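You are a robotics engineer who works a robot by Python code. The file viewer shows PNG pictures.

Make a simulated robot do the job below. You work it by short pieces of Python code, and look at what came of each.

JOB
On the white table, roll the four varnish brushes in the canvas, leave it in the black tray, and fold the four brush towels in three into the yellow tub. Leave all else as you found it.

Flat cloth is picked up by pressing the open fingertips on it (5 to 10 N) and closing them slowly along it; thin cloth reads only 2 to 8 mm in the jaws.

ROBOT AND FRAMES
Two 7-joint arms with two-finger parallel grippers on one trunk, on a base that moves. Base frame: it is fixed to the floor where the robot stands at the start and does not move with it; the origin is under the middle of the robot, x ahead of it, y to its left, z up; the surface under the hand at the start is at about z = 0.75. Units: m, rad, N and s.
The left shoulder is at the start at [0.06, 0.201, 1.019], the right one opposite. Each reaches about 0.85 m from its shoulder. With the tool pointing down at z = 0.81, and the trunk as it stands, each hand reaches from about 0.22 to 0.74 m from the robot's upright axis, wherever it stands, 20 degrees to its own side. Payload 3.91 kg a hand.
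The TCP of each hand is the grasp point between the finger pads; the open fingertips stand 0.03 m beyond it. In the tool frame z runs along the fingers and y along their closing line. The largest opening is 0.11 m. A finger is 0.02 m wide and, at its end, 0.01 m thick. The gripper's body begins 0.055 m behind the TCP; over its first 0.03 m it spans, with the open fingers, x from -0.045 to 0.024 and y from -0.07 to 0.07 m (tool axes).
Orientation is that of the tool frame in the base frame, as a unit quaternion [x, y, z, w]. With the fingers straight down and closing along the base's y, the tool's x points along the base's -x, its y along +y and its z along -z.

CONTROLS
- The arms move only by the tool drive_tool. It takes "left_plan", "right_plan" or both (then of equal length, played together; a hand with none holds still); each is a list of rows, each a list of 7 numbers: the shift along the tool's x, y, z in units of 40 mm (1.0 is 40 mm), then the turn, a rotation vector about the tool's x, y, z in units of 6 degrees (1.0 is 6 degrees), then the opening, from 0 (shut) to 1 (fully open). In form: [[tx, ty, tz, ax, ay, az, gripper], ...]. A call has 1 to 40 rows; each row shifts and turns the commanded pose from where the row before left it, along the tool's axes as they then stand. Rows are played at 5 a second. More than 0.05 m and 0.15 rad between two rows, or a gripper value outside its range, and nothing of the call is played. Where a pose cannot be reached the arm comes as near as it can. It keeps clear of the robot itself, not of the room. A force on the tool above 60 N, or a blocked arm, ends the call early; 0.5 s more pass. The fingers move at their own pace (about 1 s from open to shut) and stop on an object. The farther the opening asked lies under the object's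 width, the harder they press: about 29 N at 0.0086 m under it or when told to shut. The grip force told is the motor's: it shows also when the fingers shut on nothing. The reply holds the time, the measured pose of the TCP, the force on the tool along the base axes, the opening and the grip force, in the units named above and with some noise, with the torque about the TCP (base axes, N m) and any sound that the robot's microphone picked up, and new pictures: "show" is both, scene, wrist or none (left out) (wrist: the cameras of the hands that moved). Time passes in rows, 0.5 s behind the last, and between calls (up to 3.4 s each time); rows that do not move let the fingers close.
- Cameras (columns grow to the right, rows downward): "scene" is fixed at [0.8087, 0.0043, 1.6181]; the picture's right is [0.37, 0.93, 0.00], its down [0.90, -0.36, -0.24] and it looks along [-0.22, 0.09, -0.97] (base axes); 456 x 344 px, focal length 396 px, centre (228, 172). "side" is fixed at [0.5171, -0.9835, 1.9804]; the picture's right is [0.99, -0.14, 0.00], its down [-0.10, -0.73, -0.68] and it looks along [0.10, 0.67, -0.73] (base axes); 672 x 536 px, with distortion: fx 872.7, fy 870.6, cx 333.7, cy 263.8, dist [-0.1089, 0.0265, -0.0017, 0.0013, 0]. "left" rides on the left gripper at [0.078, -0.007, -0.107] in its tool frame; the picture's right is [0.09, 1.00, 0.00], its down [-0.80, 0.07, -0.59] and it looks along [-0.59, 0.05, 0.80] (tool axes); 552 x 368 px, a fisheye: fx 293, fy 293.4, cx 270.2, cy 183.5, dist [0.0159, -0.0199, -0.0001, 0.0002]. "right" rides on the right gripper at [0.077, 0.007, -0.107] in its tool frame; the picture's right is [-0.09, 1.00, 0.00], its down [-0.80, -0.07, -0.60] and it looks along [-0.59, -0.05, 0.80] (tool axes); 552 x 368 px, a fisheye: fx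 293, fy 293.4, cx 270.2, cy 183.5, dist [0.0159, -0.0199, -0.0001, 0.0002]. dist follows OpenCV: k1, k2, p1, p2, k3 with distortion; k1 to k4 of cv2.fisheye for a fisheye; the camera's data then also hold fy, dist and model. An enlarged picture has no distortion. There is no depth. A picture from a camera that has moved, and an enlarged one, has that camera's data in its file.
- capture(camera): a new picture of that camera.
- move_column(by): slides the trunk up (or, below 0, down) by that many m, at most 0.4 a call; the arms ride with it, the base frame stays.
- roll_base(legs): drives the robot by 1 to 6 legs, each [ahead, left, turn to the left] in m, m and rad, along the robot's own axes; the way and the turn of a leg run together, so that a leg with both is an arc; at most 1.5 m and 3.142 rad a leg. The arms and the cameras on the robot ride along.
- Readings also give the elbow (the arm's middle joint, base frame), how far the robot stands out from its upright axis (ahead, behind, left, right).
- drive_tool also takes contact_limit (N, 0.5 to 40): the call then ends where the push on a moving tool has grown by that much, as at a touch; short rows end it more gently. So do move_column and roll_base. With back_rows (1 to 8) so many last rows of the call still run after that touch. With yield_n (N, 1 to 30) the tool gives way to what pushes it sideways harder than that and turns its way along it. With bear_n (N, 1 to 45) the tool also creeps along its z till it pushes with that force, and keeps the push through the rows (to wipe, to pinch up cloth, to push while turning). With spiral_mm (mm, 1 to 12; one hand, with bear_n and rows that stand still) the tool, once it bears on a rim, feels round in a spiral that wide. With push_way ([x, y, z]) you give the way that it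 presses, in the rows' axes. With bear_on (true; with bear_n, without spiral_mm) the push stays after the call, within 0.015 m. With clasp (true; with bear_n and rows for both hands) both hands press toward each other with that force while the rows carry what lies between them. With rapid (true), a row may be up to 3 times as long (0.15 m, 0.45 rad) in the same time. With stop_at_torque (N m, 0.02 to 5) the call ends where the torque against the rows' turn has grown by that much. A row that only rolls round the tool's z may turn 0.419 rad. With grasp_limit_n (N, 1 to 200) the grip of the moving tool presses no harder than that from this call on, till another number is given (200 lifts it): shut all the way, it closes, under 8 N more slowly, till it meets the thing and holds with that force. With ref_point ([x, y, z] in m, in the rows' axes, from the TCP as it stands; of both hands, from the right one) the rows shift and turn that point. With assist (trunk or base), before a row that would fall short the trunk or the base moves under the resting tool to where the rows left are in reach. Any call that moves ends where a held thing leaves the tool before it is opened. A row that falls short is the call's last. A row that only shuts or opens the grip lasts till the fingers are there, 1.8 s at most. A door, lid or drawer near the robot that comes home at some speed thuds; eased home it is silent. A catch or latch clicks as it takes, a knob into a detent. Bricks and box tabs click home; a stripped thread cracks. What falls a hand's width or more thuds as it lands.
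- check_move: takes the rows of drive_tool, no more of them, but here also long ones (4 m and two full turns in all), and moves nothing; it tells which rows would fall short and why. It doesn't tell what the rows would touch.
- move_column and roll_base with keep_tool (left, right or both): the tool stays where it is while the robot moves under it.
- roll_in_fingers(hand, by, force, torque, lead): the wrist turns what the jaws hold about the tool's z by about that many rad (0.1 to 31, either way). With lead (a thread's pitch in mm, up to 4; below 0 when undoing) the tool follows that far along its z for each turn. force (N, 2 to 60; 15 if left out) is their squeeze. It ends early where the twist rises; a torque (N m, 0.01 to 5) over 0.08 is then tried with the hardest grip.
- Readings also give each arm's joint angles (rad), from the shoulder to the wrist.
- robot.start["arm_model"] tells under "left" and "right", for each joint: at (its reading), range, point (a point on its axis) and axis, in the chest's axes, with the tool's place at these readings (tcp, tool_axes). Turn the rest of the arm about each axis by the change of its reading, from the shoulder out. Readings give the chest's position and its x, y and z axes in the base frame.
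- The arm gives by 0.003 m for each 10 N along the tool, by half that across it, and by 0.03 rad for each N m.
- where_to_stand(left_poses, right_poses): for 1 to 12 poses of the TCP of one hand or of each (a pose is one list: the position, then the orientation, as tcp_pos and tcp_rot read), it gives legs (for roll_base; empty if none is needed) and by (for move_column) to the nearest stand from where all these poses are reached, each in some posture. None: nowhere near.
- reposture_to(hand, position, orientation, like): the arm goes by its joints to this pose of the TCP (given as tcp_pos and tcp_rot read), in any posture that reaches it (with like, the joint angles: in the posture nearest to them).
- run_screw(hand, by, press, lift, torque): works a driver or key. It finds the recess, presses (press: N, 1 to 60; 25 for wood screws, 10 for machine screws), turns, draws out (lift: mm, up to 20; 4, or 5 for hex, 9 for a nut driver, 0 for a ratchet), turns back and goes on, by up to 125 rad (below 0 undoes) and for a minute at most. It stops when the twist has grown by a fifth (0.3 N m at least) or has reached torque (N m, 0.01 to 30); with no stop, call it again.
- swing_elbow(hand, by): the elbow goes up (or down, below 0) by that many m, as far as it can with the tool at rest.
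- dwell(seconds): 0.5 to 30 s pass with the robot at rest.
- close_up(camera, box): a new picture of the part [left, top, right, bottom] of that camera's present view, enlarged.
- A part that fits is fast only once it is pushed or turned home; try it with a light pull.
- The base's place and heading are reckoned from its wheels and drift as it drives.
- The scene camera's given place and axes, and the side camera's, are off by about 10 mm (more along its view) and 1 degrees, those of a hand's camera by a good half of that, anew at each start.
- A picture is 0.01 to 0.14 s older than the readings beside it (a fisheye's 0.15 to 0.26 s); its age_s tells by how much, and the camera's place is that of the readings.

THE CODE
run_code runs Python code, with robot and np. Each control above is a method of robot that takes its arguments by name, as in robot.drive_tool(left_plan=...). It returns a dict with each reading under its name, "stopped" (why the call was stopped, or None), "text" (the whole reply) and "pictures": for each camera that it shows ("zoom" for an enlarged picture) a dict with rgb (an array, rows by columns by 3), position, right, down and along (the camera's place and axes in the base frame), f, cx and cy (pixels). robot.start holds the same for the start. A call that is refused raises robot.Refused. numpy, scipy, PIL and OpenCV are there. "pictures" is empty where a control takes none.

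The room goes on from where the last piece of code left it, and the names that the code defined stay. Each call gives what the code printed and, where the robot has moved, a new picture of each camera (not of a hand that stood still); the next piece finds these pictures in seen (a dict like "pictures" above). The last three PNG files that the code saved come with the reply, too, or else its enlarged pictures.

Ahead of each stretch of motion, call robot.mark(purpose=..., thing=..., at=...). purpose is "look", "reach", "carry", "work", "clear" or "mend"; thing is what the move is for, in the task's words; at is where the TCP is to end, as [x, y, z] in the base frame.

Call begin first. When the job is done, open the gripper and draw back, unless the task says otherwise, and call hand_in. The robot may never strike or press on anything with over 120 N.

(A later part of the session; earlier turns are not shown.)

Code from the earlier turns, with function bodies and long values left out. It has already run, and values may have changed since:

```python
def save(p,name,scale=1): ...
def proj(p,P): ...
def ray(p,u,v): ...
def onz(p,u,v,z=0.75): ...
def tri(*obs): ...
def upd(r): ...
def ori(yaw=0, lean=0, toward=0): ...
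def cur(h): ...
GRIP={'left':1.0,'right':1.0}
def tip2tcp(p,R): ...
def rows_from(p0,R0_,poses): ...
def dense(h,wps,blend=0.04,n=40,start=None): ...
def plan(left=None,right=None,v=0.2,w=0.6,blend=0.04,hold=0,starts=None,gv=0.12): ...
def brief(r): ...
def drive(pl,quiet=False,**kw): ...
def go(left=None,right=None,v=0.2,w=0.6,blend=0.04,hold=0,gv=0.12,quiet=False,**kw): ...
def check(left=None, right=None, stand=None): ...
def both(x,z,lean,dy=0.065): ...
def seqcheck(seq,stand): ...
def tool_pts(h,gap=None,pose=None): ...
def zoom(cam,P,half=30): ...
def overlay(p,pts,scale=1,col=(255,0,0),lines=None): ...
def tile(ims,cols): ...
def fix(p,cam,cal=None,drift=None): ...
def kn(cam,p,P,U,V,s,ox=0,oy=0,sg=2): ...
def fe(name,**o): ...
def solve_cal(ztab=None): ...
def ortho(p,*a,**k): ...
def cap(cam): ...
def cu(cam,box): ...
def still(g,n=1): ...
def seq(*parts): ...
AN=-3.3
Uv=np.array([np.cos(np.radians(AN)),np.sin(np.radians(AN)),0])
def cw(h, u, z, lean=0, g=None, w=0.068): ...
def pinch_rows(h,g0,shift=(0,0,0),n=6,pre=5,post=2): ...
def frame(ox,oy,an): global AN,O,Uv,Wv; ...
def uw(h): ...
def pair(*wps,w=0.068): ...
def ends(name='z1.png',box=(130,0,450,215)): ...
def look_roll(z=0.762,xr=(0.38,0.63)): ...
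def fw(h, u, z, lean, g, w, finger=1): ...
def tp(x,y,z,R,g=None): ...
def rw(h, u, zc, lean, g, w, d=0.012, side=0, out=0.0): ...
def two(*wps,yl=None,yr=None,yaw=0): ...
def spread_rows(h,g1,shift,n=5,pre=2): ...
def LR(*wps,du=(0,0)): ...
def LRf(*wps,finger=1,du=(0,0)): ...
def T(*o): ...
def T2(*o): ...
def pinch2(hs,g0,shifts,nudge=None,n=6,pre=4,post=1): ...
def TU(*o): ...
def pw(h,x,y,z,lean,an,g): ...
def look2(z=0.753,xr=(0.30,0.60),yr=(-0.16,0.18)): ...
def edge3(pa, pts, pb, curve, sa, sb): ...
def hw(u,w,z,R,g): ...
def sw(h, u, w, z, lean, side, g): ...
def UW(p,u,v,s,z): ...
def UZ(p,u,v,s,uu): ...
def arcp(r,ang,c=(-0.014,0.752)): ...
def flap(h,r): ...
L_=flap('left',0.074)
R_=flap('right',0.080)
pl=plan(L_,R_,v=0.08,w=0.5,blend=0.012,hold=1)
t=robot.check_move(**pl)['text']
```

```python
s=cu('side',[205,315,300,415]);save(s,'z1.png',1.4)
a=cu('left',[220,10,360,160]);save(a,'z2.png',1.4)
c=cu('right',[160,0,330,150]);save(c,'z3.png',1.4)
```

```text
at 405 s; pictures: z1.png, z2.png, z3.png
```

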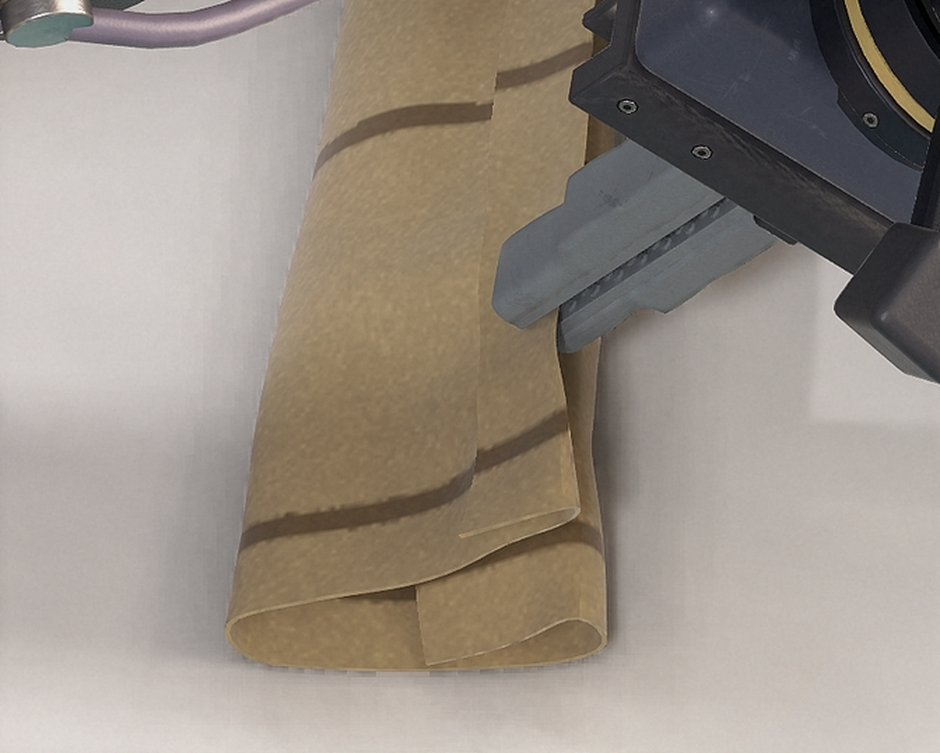

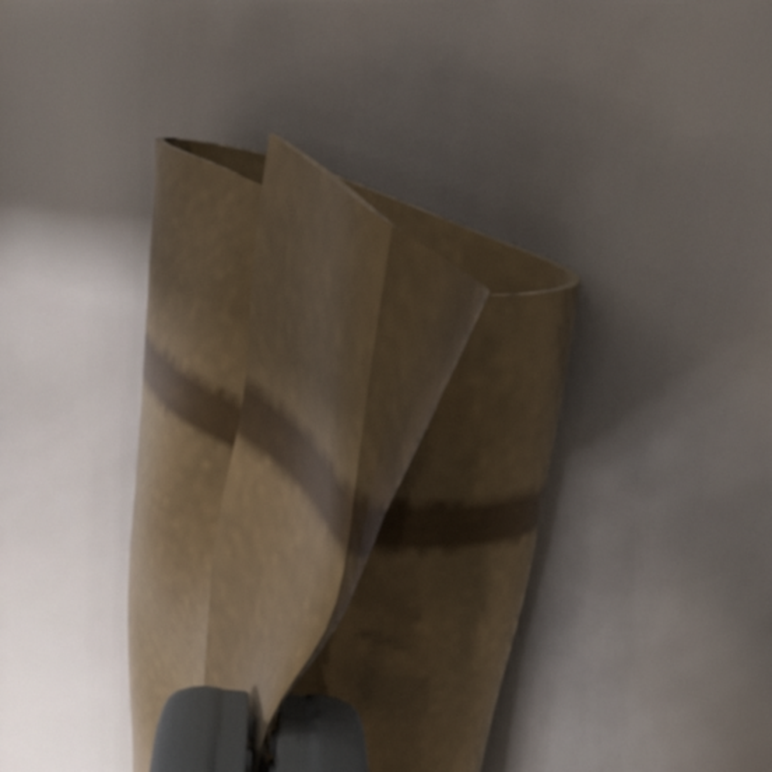

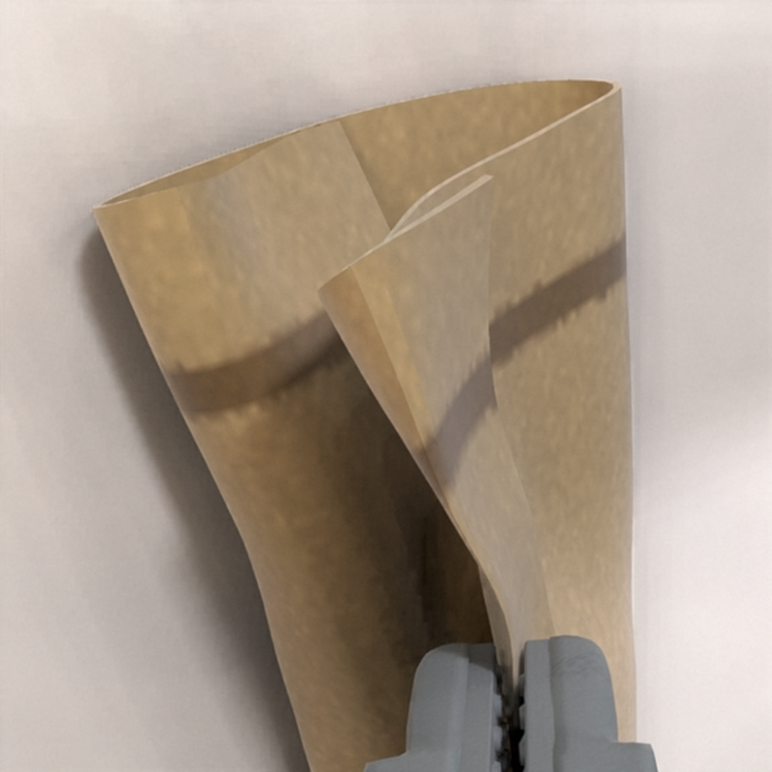

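```python
for u,v in((95,207),(165,378),(250,545),(275,650),(310,770)): print('R far',[UW(c,u,v,1.4,z).tolist() for z in(0.758,0.765)])
for u,v in((620,85),(628,250),(632,500),(637,730)): print('R near',[UW(c,u,v,1.4,z).tolist() for z in(0.762,0.77)])
for u,v in((578,283),(542,500),(520,620),(482,770)): print('L far',[UW(a,u,v,1.4,z).tolist() for z in(0.758,0.765)])
for u,v in((160,140),(145,350),(130,600),(133,760)): print('L near',[UW(a,u,v,1.4,z).tolist() for z in(0.762,0.77)])
print('inner corner',TU((s,427,664,1.4),(c,340,120,1.4)))
print('hem corner',TU((s,460,535,1.4),(c,492,176,1.4)))
print('apex end',TU((s,579,513,1.4),(c,320,290,1.4)))
print('hem stripe',TU((s,476,462,1.4),(c,491,348,1.4)))
z=cu('scene',[110,125,200,185]);save(z,'z1.png',1.5)
print('mid hem',[UW(s,493,108,1.4,zz).tolist() for zz in(0.78,0.79,0.80)])
```

```text
R far [[0.0657, -0.1316, 0.758], [0.0687, -0.1321, 0.765]]
R far [[0.0625, -0.1119, 0.758], [0.0657, -0.1133, 0.765]]
R far [[0.056, -0.0875, 0.758], [0.0595, -0.0901, 0.765]]
R far [[0.056, -0.0707, 0.758], [0.0595, -0.0741, 0.765]]
R far [[0.0547, -0.0482, 0.758], [0.0583, -0.0527, 0.765]]
R near [[-0.02, -0.1364, 0.762], [-0.0116, -0.1367, 0.77]]
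R near [[-0.0209, -0.1141, 0.762], [-0.0125, -0.1157, 0.77]]
R near [[-0.0204, -0.0731, 0.762], [-0.0121, -0.077, 0.77]]
R near [[-0.0203, -0.0244, 0.762], [-0.0119, -0.0309, 0.77]]
L far [[0.0482, 0.1236, 0.758], [0.052, 0.125, 0.765]]
L far [[0.0493, 0.0976, 0.758], [0.0531, 0.1003, 0.765]]
L far [[0.0497, 0.0808, 0.758], [0.0535, 0.0842, 0.765]]
L far [[0.0485, 0.0559, 0.758], [0.0524, 0.0606, 0.765]]
L near [[-0.0193, 0.1298, 0.762], [-0.011, 0.1311, 0.77]]
L near [[-0.0218, 0.101, 0.762], [-0.0133, 0.1039, 0.77]]
L near [[-0.0247, 0.0584, 0.762], [-0.0161, 0.0637, 0.77]]
L near [[-0.0234, 0.026, 0.762], [-0.0149, 0.0331, 0.77]]
inner corner (array([ 0.0246, -0.1364,  0.7518]), [0.8, 1.5])
hem corner (array([ 0.0343, -0.1307,  0.7944]), [1.3, 2.7])
apex end (array([ 0.0599, -0.1237,  0.7956]), [1.3, 3.0])
hem stripe (array([ 0.0358, -0.1124,  0.7946]), [5.2, 10.0])
mid hem [[0.0223, 0.0018, 0.78], [0.024, -0.0061, 0.79], [0.0258, -0.0141, 0.8]]
at 405 s; pictures: z1.png
```

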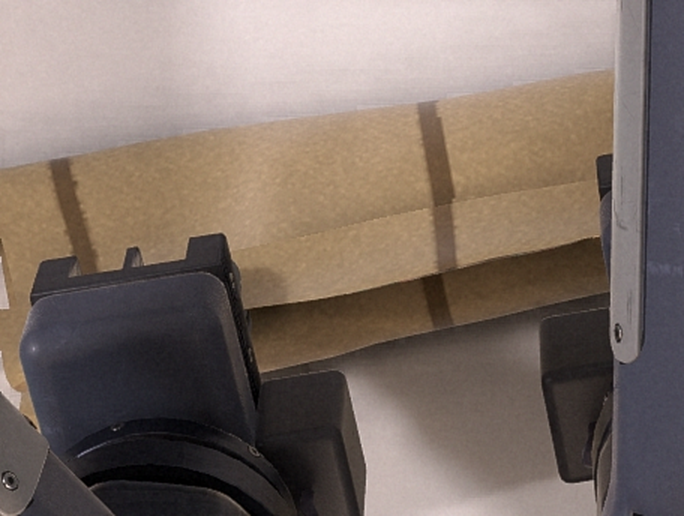

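```python
print('hem edge',TU((s,495,80,1.4),(z,444,205,1.5)))
print('apex',TU((s,590,50,1.4),(z,446,271,1.5)))
print('near loop',TU((s,316,160,1.4),(z,427,101,1.5)))
print('far loop',[UW(z,441,328,1.5,zz).tolist() for zz in(0.755,0.762)])
def Rstop(lean): return ori(180+AN,lean,AN)
L_=[sw('left',0.038,0.0695,0.7997,42,5,0.012),sw('left',0.036,0.04,0.797,42,16,0.012),sw('left',0.036,0.013,0.796,42,22,0.012)]
R_=[sw('right',0.0428,-0.0704,0.8027,42,4,0),sw('right',0.0428,-0.0704,0.8027,42,10,0),sw('right',0.0428,-0.0704,0.8027,42,12,0)]
print(check(L_,R_))
L2=[sw('left',0.032,0.013,0.803,35,20,0),sw('left',0.015,0.013,0.82,0,10,0),sw('left',0.005,0.012,0.828,-30,0,0),sw('left',0.005,0.012,0.828,-35,0,0),sw('left',0.03,0.012,0.85,-40,0,0),sw('left',0.048,0.012,0.848,-42,0,0)]
R2=[sw('right',0.07,-0.08,0.83,42,12,0.02),hw(0.10,-0.05,0.82,ori(135+AN,40,AN),0.05),hw(0.08,0.0,0.775,Rstop(40),0.07),hw(0.055,0.005,0.758,Rstop(40),0.07),hw(0.055,0.005,0.758,Rstop(40),0.07),hw(0.055,0.005,0.758,Rstop(40),0.07)]
print(check(L_+L2,R_+R2))
```

```text
hem edge (array([ 0.0242, -0.0012,  0.7942]), [0.4, 0.3])
apex (array([ 0.0479, -0.0019,  0.8081]), [1.6, 1.2])
near loop (array([-0.0198, -0.0045,  0.7639]), [1.6, 1.2])
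far loop [[0.0487, -0.0106, 0.755], [0.0507, -0.01, 0.762]]
every row is in reach
every row is in reach
at 405 s; pictures: scene, side
```

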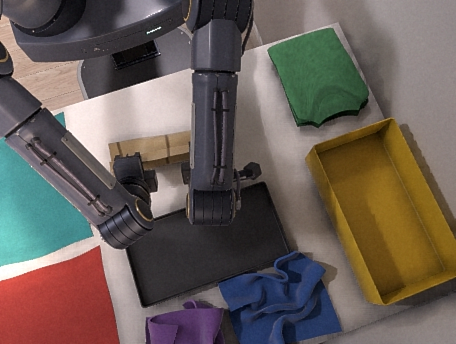

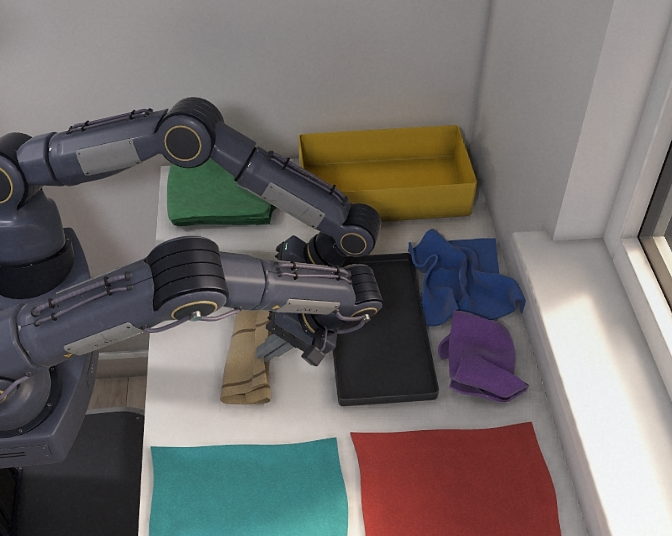

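```python
L_=[sw('left',0.038,0.0695,0.7997,42,3,0.015),sw('left',0.036,0.04,0.7985,44,15,0.016),sw('left',0.0355,0.014,0.7975,45,22,0.016),sw('left',0.0355,0.014,0.7975,45,22,0.0)]
R_=[sw('right',0.0428,-0.0704,0.8027,42,2,0),sw('right',0.0428,-0.0704,0.8027,42,10,0),sw('right',0.0428,-0.0704,0.8027,42,12,0),sw('right',0.0428,-0.0704,0.8027,42,12,0)]
pl=plan(L_,R_,v=0.04,w=0.35,gv=0.025,blend=0.003,hold=2)
t=robot.check_move(**pl)['text'];print(t,len(pl['left_plan']));assert 'every row' in t
robot.mark(purpose='mend',thing='canvas',at=[float(x) for x in L_[-1][0]])
r=drive(pl);GRIP['left']=0
print(uw('left'),uw('right'));ends();save(cu('side',[205,290,330,415]),'z2.png',1.3)
```

```text
every row is in reach 16
t=413.8 stopped=None
 left p=[0.5514, 0.0088, 0.8169] F=[0.9, -0.1, -0.1] gap=0.0024 gf=16.3 j=[-0.2, 1.44, 0.1, 0.7, -0.03, 1.87, -1.52]
 right p=[0.537, -0.086, 0.8242] F=[-0.1, 0.0, 0.3] gap=0.0024 gf=17.6 j=[-0.02, 1.13, 0.09, 1.14, -0.01, 1.53, -1.23]
 base [0.0583, 0.0003, -0.002] chest z 1.018
 left joints allow a turn about the tool's z of: [1.571, -4.887] | right joints allow a turn about the tool's z of: [4.712, -2.269]
[0.0359 0.0132 0.7973] [ 0.0428 -0.07    0.8023]
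at 414 s; pictures: scene, right, left, side, z1.png, z2.png
```

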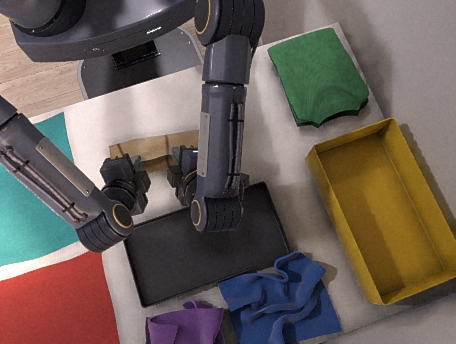

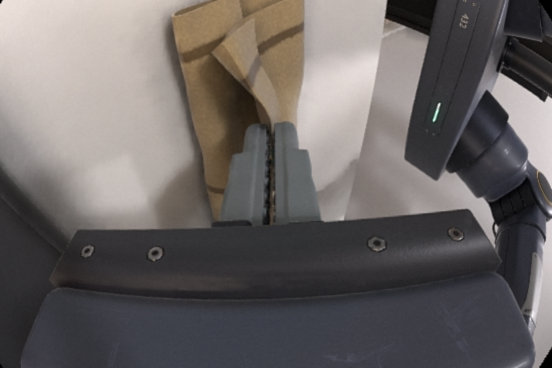

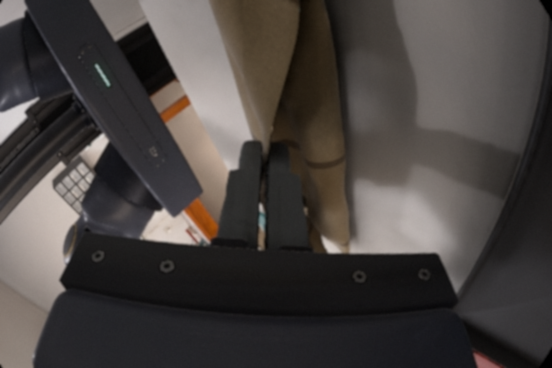

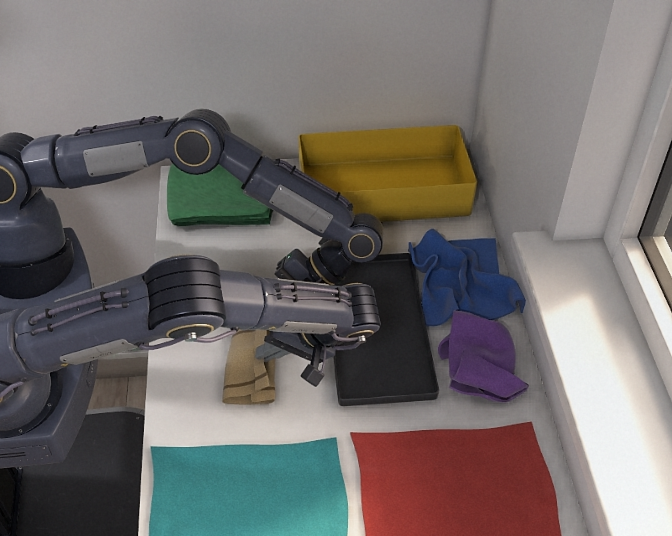

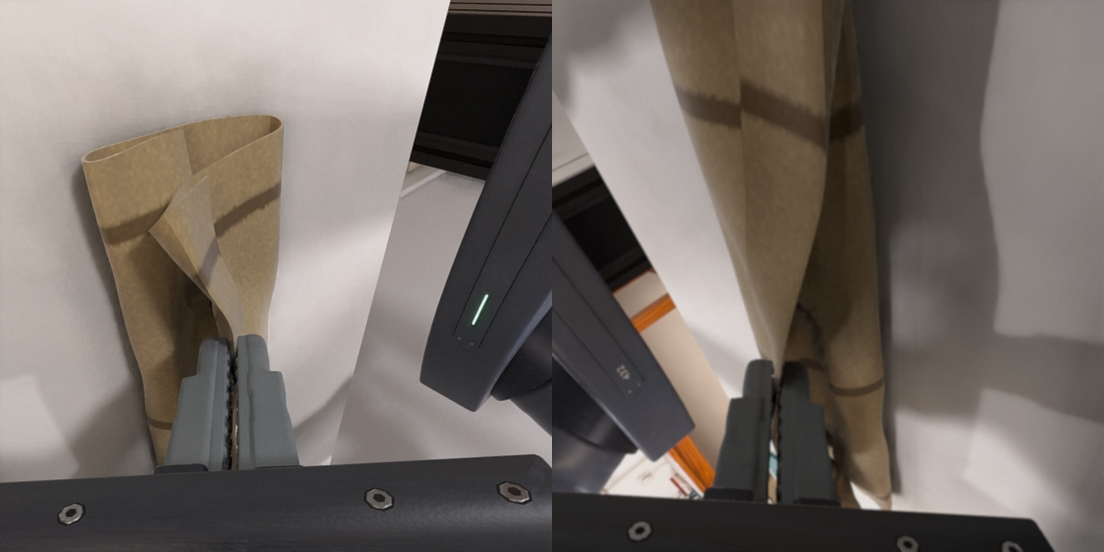

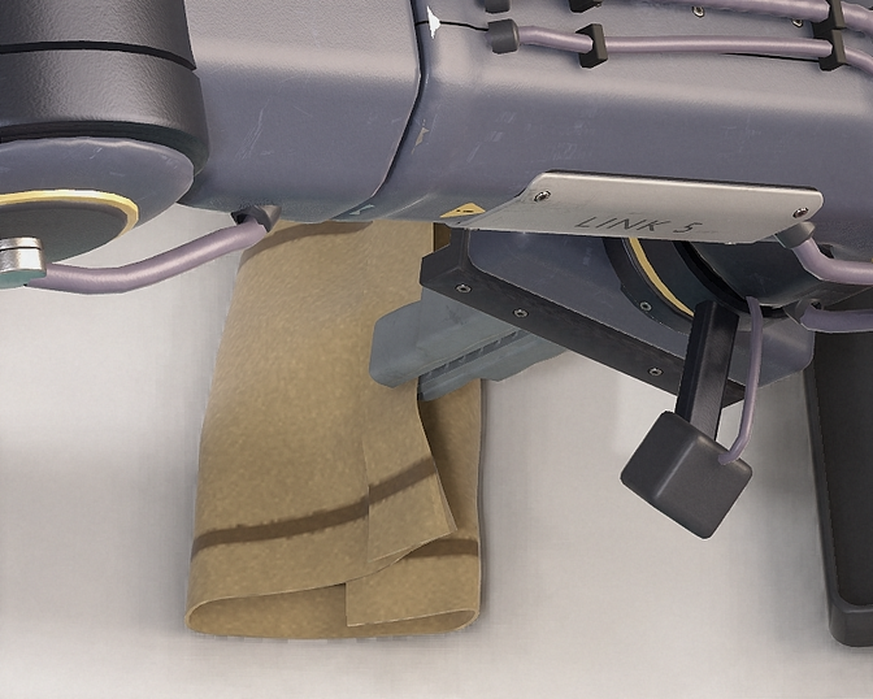

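```python
R1=[sw('right',0.0428,-0.0704,0.8027,42,12,0.014),sw('right',0.068,-0.078,0.827,42,12,0.02)]
robot.mark(purpose='mend',thing='canvas',at=[float(x) for x in hw(0.078,0.005,0.768,Rstop(40),0.07)[0]])
r=go(right=R1,v=0.07,gv=0.03,blend=0.003,quiet=True)
L2=[sw('left',0.022,0.013,0.808,12,12,0),sw('left',0.010,0.012,0.815,-20,3,0),sw('left',0.008,0.012,0.816,-32,0,0),sw('left',0.008,0.012,0.816,-32,0,0)]
R2=[hw(0.095,-0.072,0.825,ori(110+AN,40,AN),0.035),hw(0.105,-0.04,0.805,ori(150+AN,40,AN),0.06),hw(0.092,0.003,0.780,Rstop(40),0.07),hw(0.078,0.005,0.768,Rstop(40),0.07)]
pl=plan(L2,R2,v=0.1,w=0.6,blend=0.012,hold=1)
t=robot.check_move(**pl)['text'];print(t,len(pl['left_plan']));assert 'every row' in t
r=drive(pl)
print(uw('left'),uw('right'));look2(0.762,(0.40,0.66),(-0.16,0.18))
```

```text
every row is in reach 19
t=419.7 stopped=None
 left p=[0.4852, 0.014, 0.8416] F=[0.6, 0.0, -0.4] gap=0.0024 gf=28.9 j=[-1.15, 0.94, -0.73, 2.17, -0.34, -0.12, -0.78]
 right p=[0.5865, -0.0152, 0.7903] F=[0.2, -0.2, 0.6] gap=0.0698 gf=0.1 j=[-0.11, 1.48, 0.32, 0.62, -0.29, 1.77, -2.49]
 base [0.0583, 0.0003, -0.002] chest z 1.018
 left joints allow a turn about the tool's z of: [3.491, -5.76] | right joints allow a turn about the tool's z of: [5.76, -0.524]
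[0.0074 0.0127 0.8162] [0.0772 0.005  0.7674]
at 420 s; pictures: scene, right, left, side, o1.png, z1.png
```

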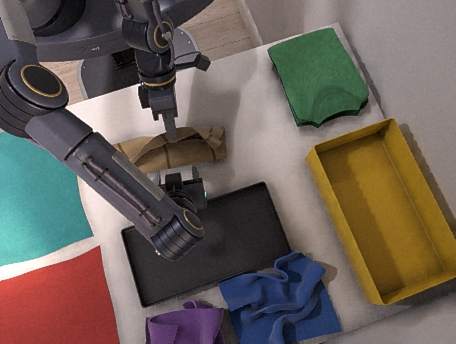

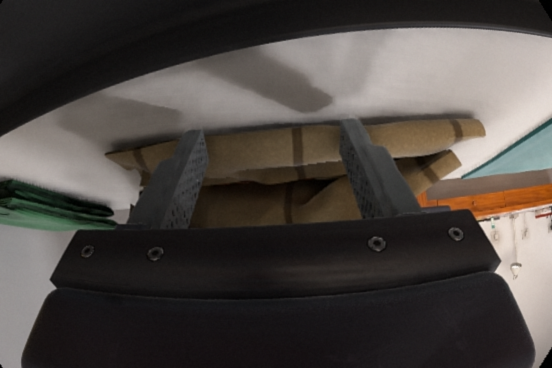

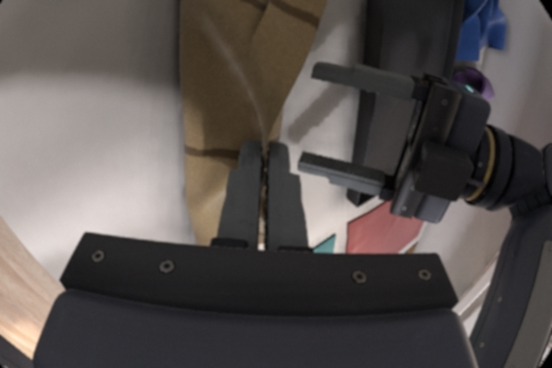

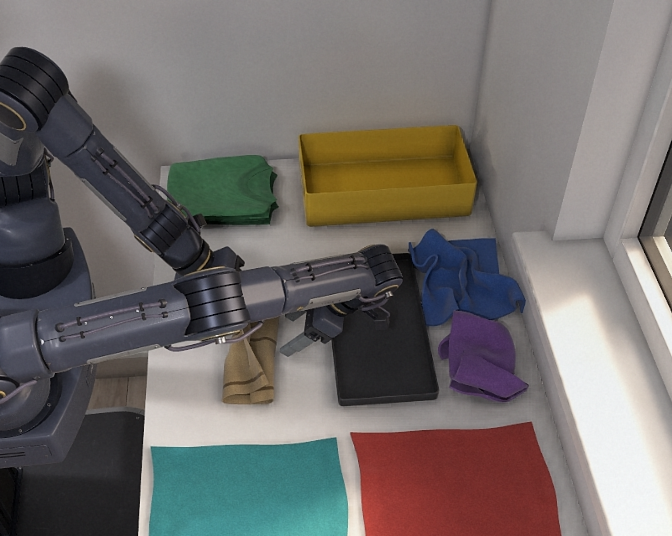

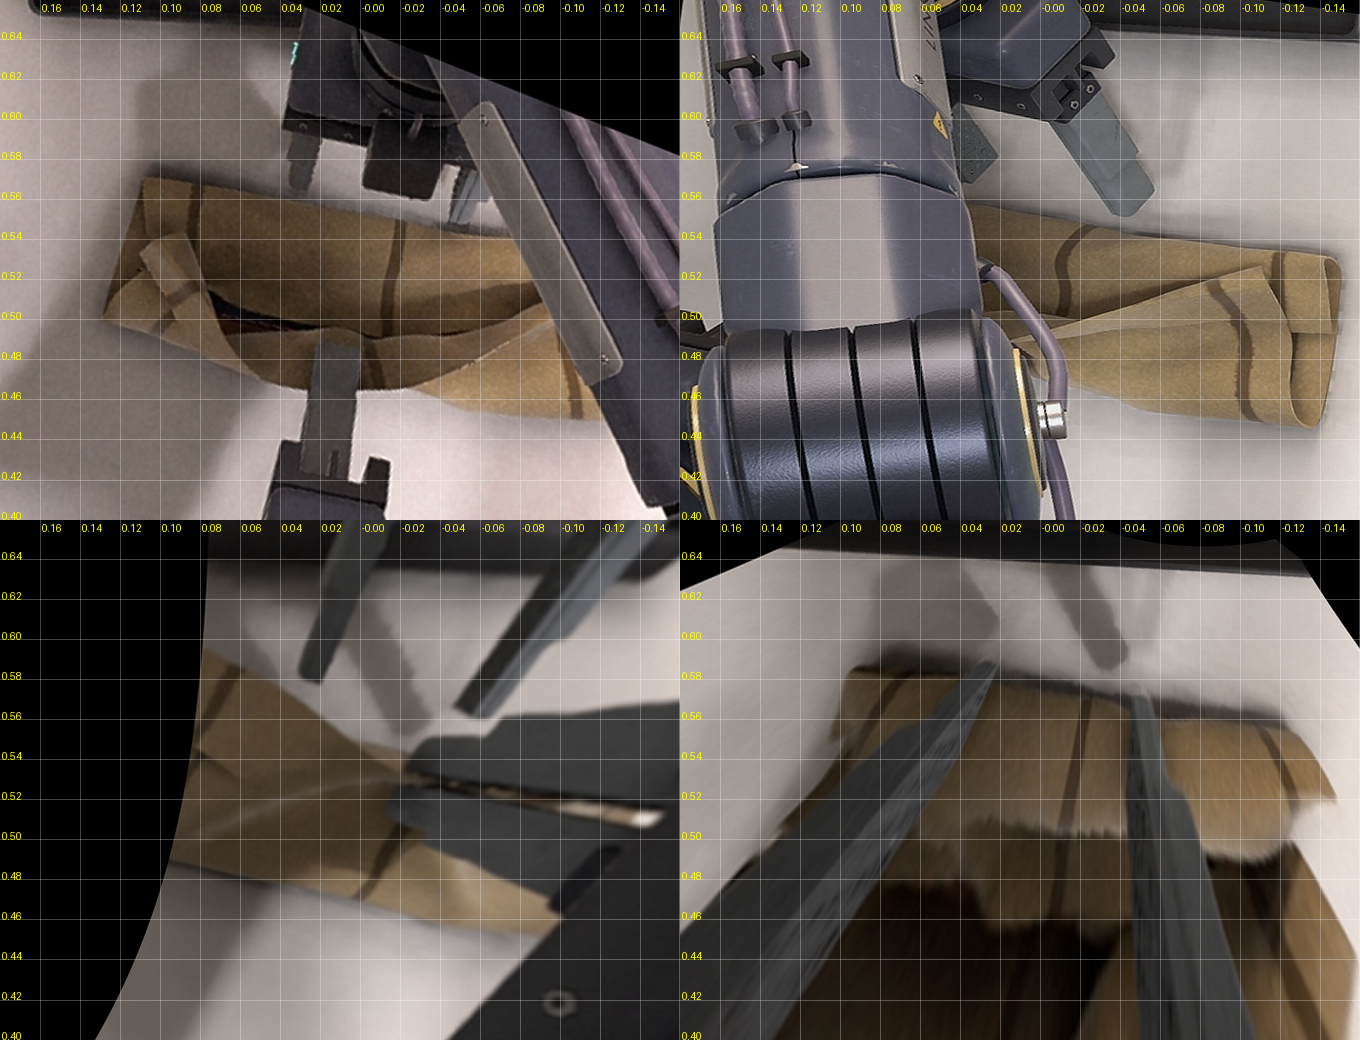

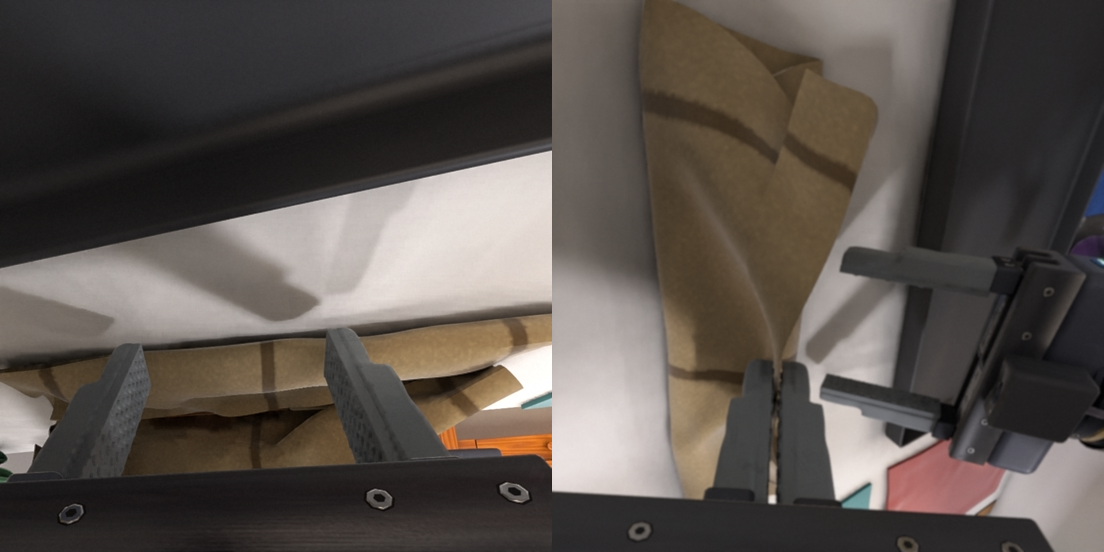

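```python
z=cu('scene',[125,115,235,180]);save(z,'z1.png',2.0)
c=cu('right',[170,100,400,230]);save(c,'z2.png',1.8)
from PIL import Image
im=np.clip(z['rgb'].astype(float)*2.5,0,255).astype('uint8');Image.fromarray(im).resize((im.shape[1]*2,im.shape[0]*2),Image.BICUBIC).save('z3.png')
```

```text
at 420 s; pictures: z1.png, z2.png, z3.png
```

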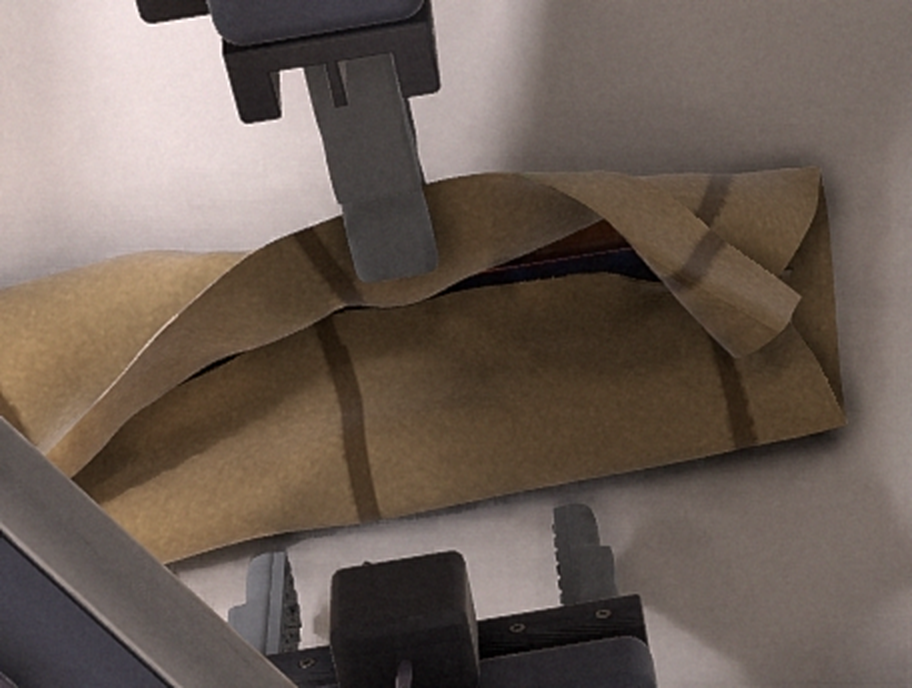

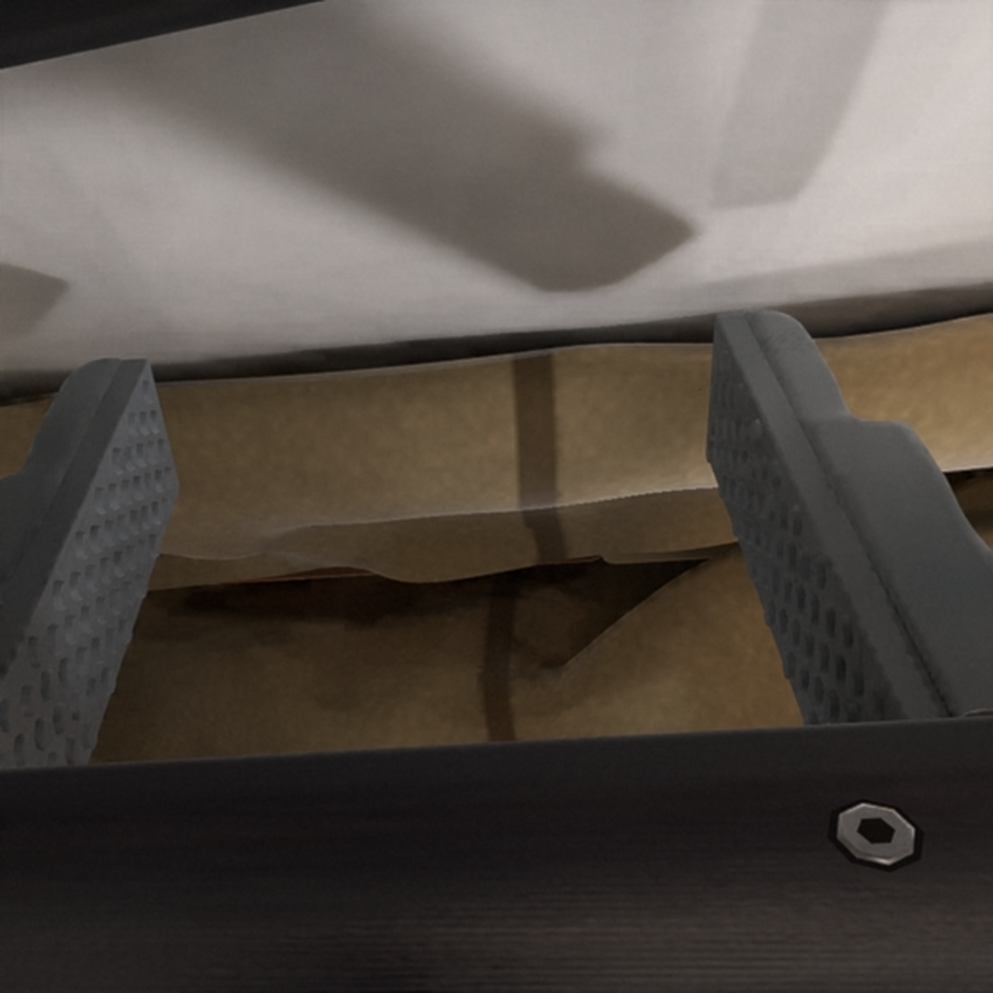

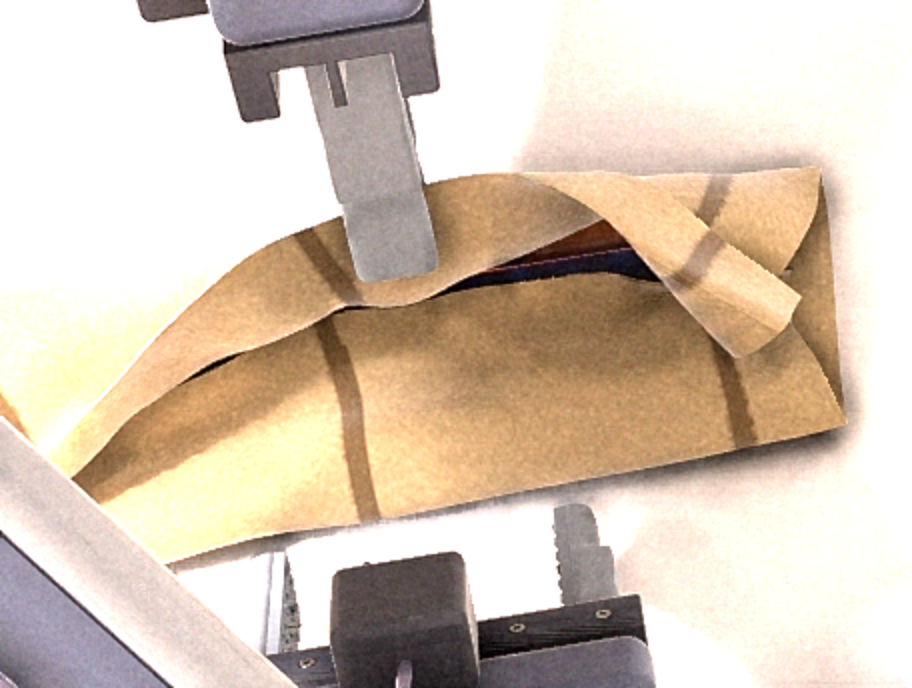

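```python
R_=[hw(0.073,0.004,0.7585,Rstop(37),0.07),hw(0.068,0.004,0.7575,Rstop(36),0.07),hw(0.053,0.004,0.7575,Rstop(36),0.07)]
robot.mark(purpose='mend',thing='canvas',at=[float(x) for x in R_[-1][0]])
r=go(right=R_,v=[0.03,0.02,0.015],blend=0.003,hold=2)
print(uw('left'),uw('right'))
z=cu('scene',[125,115,235,180]);save(z,'z1.png',2.0)
c=cu('right',[130,100,440,230]);save(c,'z2.png',1.8);save(cu('side',[205,320,300,415]),'z3.png',1.3)
```

```text
t=422.0 stopped=None
 left p=[0.4852, 0.0139, 0.8416] F=[0.6, 0.1, -0.5] gap=0.0024 gf=29.4 j=[-1.15, 0.94, -0.73, 2.17, -0.34, -0.12, -0.78]
 right p=[0.5615, -0.0105, 0.7821] F=[0.6, -0.5, 0.9] gap=0.0698 gf=0.2 j=[-0.1, 1.37, 0.31, 0.9, -0.31, 1.55, -2.44]
 base [0.0583, 0.0003, -0.002] chest z 1.018
 right joints allow a turn about the tool's z of: [5.934, -0.698]
[0.0074 0.0126 0.8162] [0.0536 0.0044 0.7578]
at 422 s; pictures: scene, right, side, z1.png, z2.png, z3.png
```

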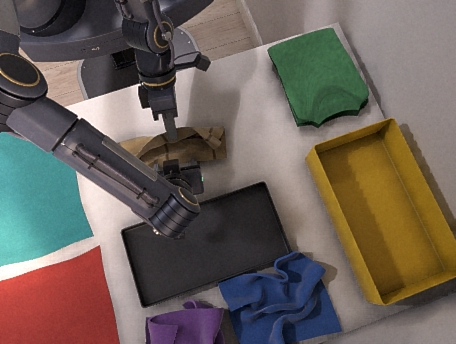

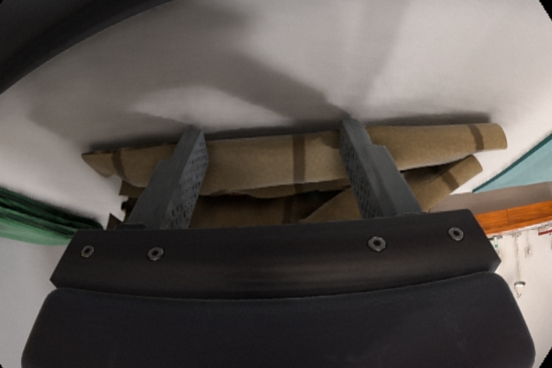

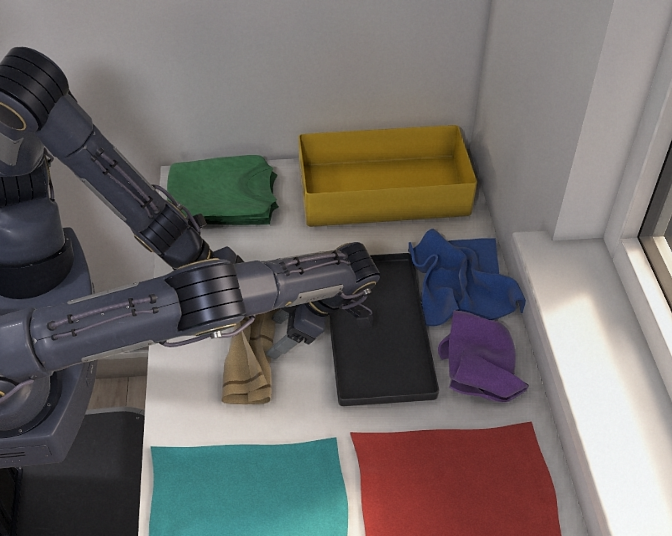

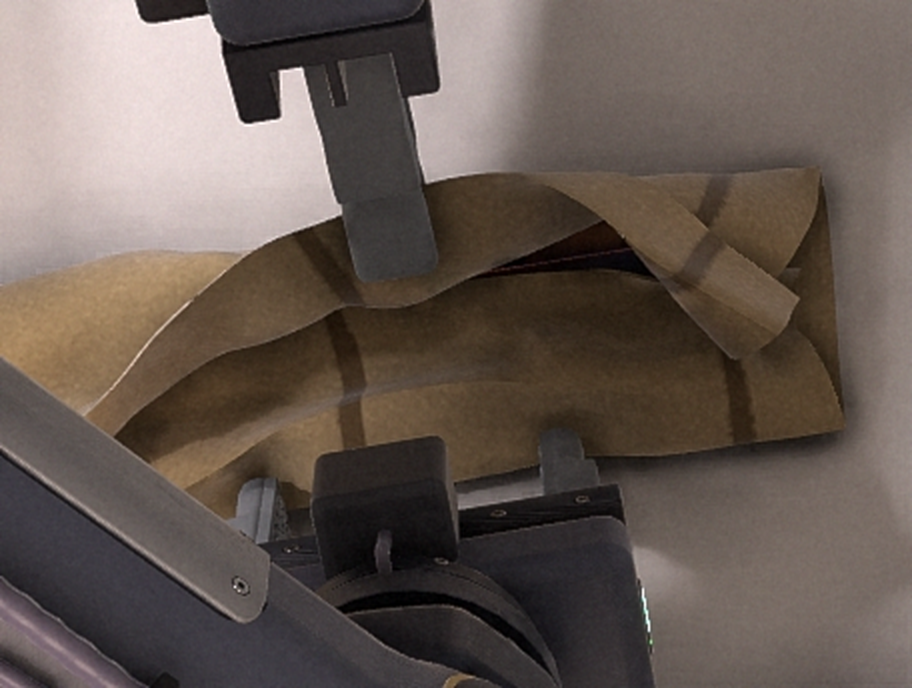

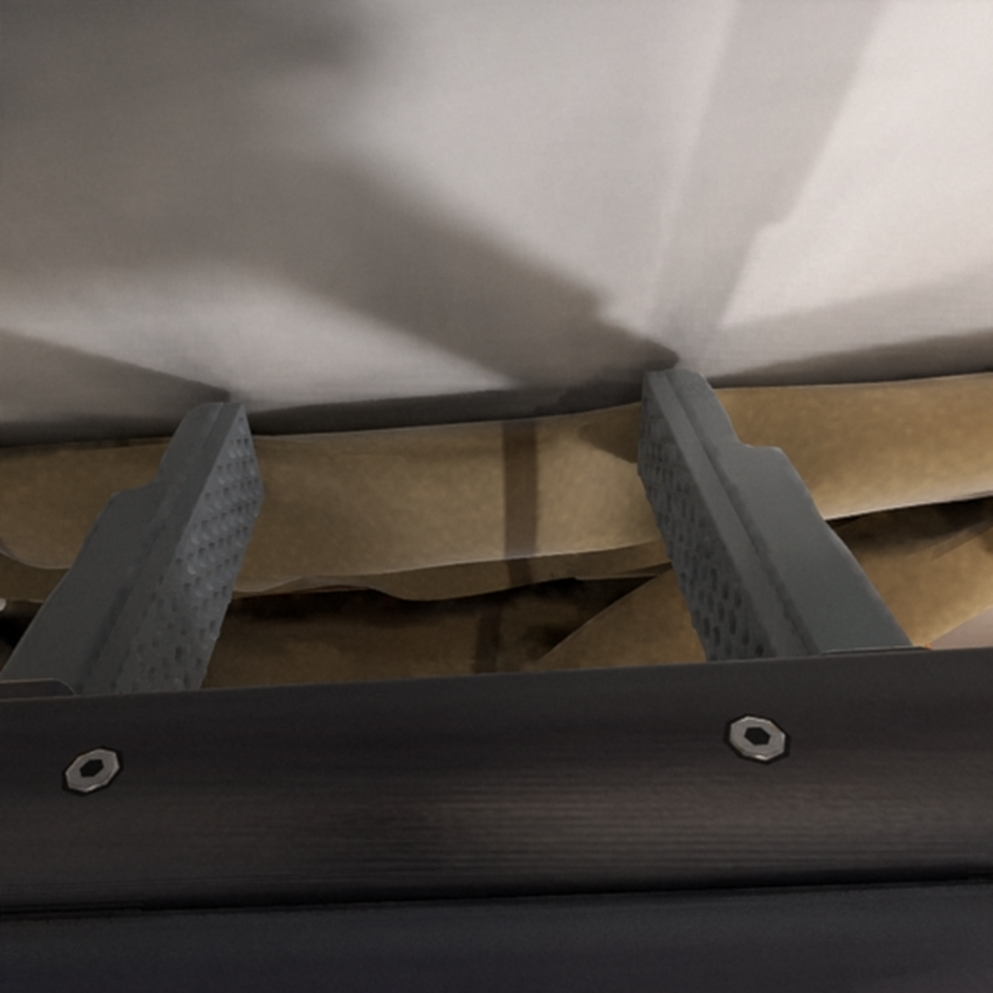

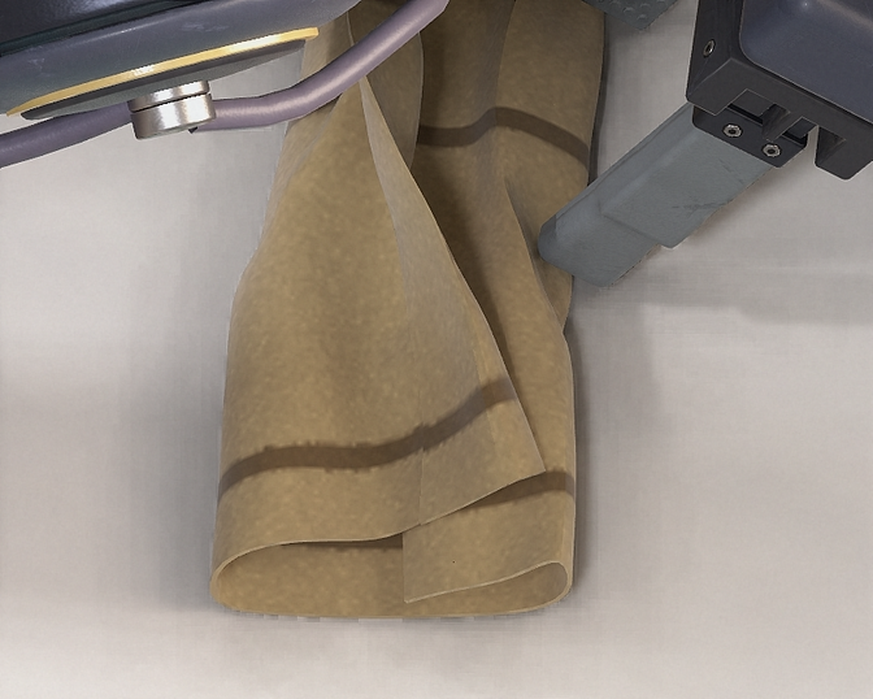

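```python
print('orange/blue line',UW(z,560,262,2.0,0.766),UW(z,500,271,2.0,0.766),'inner edge',UW(z,560,271,2.0,0.767),UW(z,660,279,2.0,0.767))
R_=[hw(0.052,0.004,0.770,Rstop(42),0.074),hw(0.043,0.004,0.778,Rstop(48),0.08),hw(0.043,0.004,0.778,Rstop(48),0.08),hw(0.043,0.004,0.778,Rstop(48),0.08)]
L_=[sw('left',0.008,0.012,0.816,-34,0,0),sw('left',0.014,0.011,0.820,-38,0,0),sw('left',0.034,0.010,0.820,-42,0,0),sw('left',0.050,0.009,0.820,-42,0,0)]
pl=plan(L_,R_,v=0.03,w=0.3,blend=0.004,hold=2)
t=robot.check_move(**pl)['text'];print(t,len(pl['left_plan']));assert 'every row' in t
robot.mark(purpose='work',thing='canvas',at=[float(x) for x in L_[-1][0]])
r=drive(pl)
print(uw('left'),uw('right'))
look2(0.762,(0.42,0.62),(-0.16,0.18));c=cu('right',[130,100,440,230]);save(c,'z2.png',1.8)
```

```text
orange/blue line [-0.0009  0.0534  0.766 ] [-0.001   0.0369  0.766 ] inner edge [0.0021 0.053  0.767 ] [0.0089 0.0795 0.767 ]
every row is in reach 13
t=424.8 stopped=None
 left p=[0.5221, 0.003, 0.8419] F=[0.2, 0.3, 0.1] gap=0.0024 gf=29.3 j=[-1.2, 1.09, -0.82, 2.13, -0.25, -0.33, -0.77]
 right p=[0.5557, -0.01, 0.7982] F=[0.6, -0.3, 0.5] gap=0.0788 gf=0.1 j=[-0.09, 1.47, 0.35, 0.71, -0.23, 1.81, -2.46]
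 base [0.0583, 0.0003, -0.002] chest z 1.018
 left joints allow a turn about the tool's z of: [2.269, -6.283] | right joints allow a turn about the tool's z of: [5.76, -0.698]
[0.0498 0.0093 0.8196] [0.0431 0.0037 0.7781]
at 425 s; pictures: scene, right, left, side, o1.png, z1.png, z2.png
```

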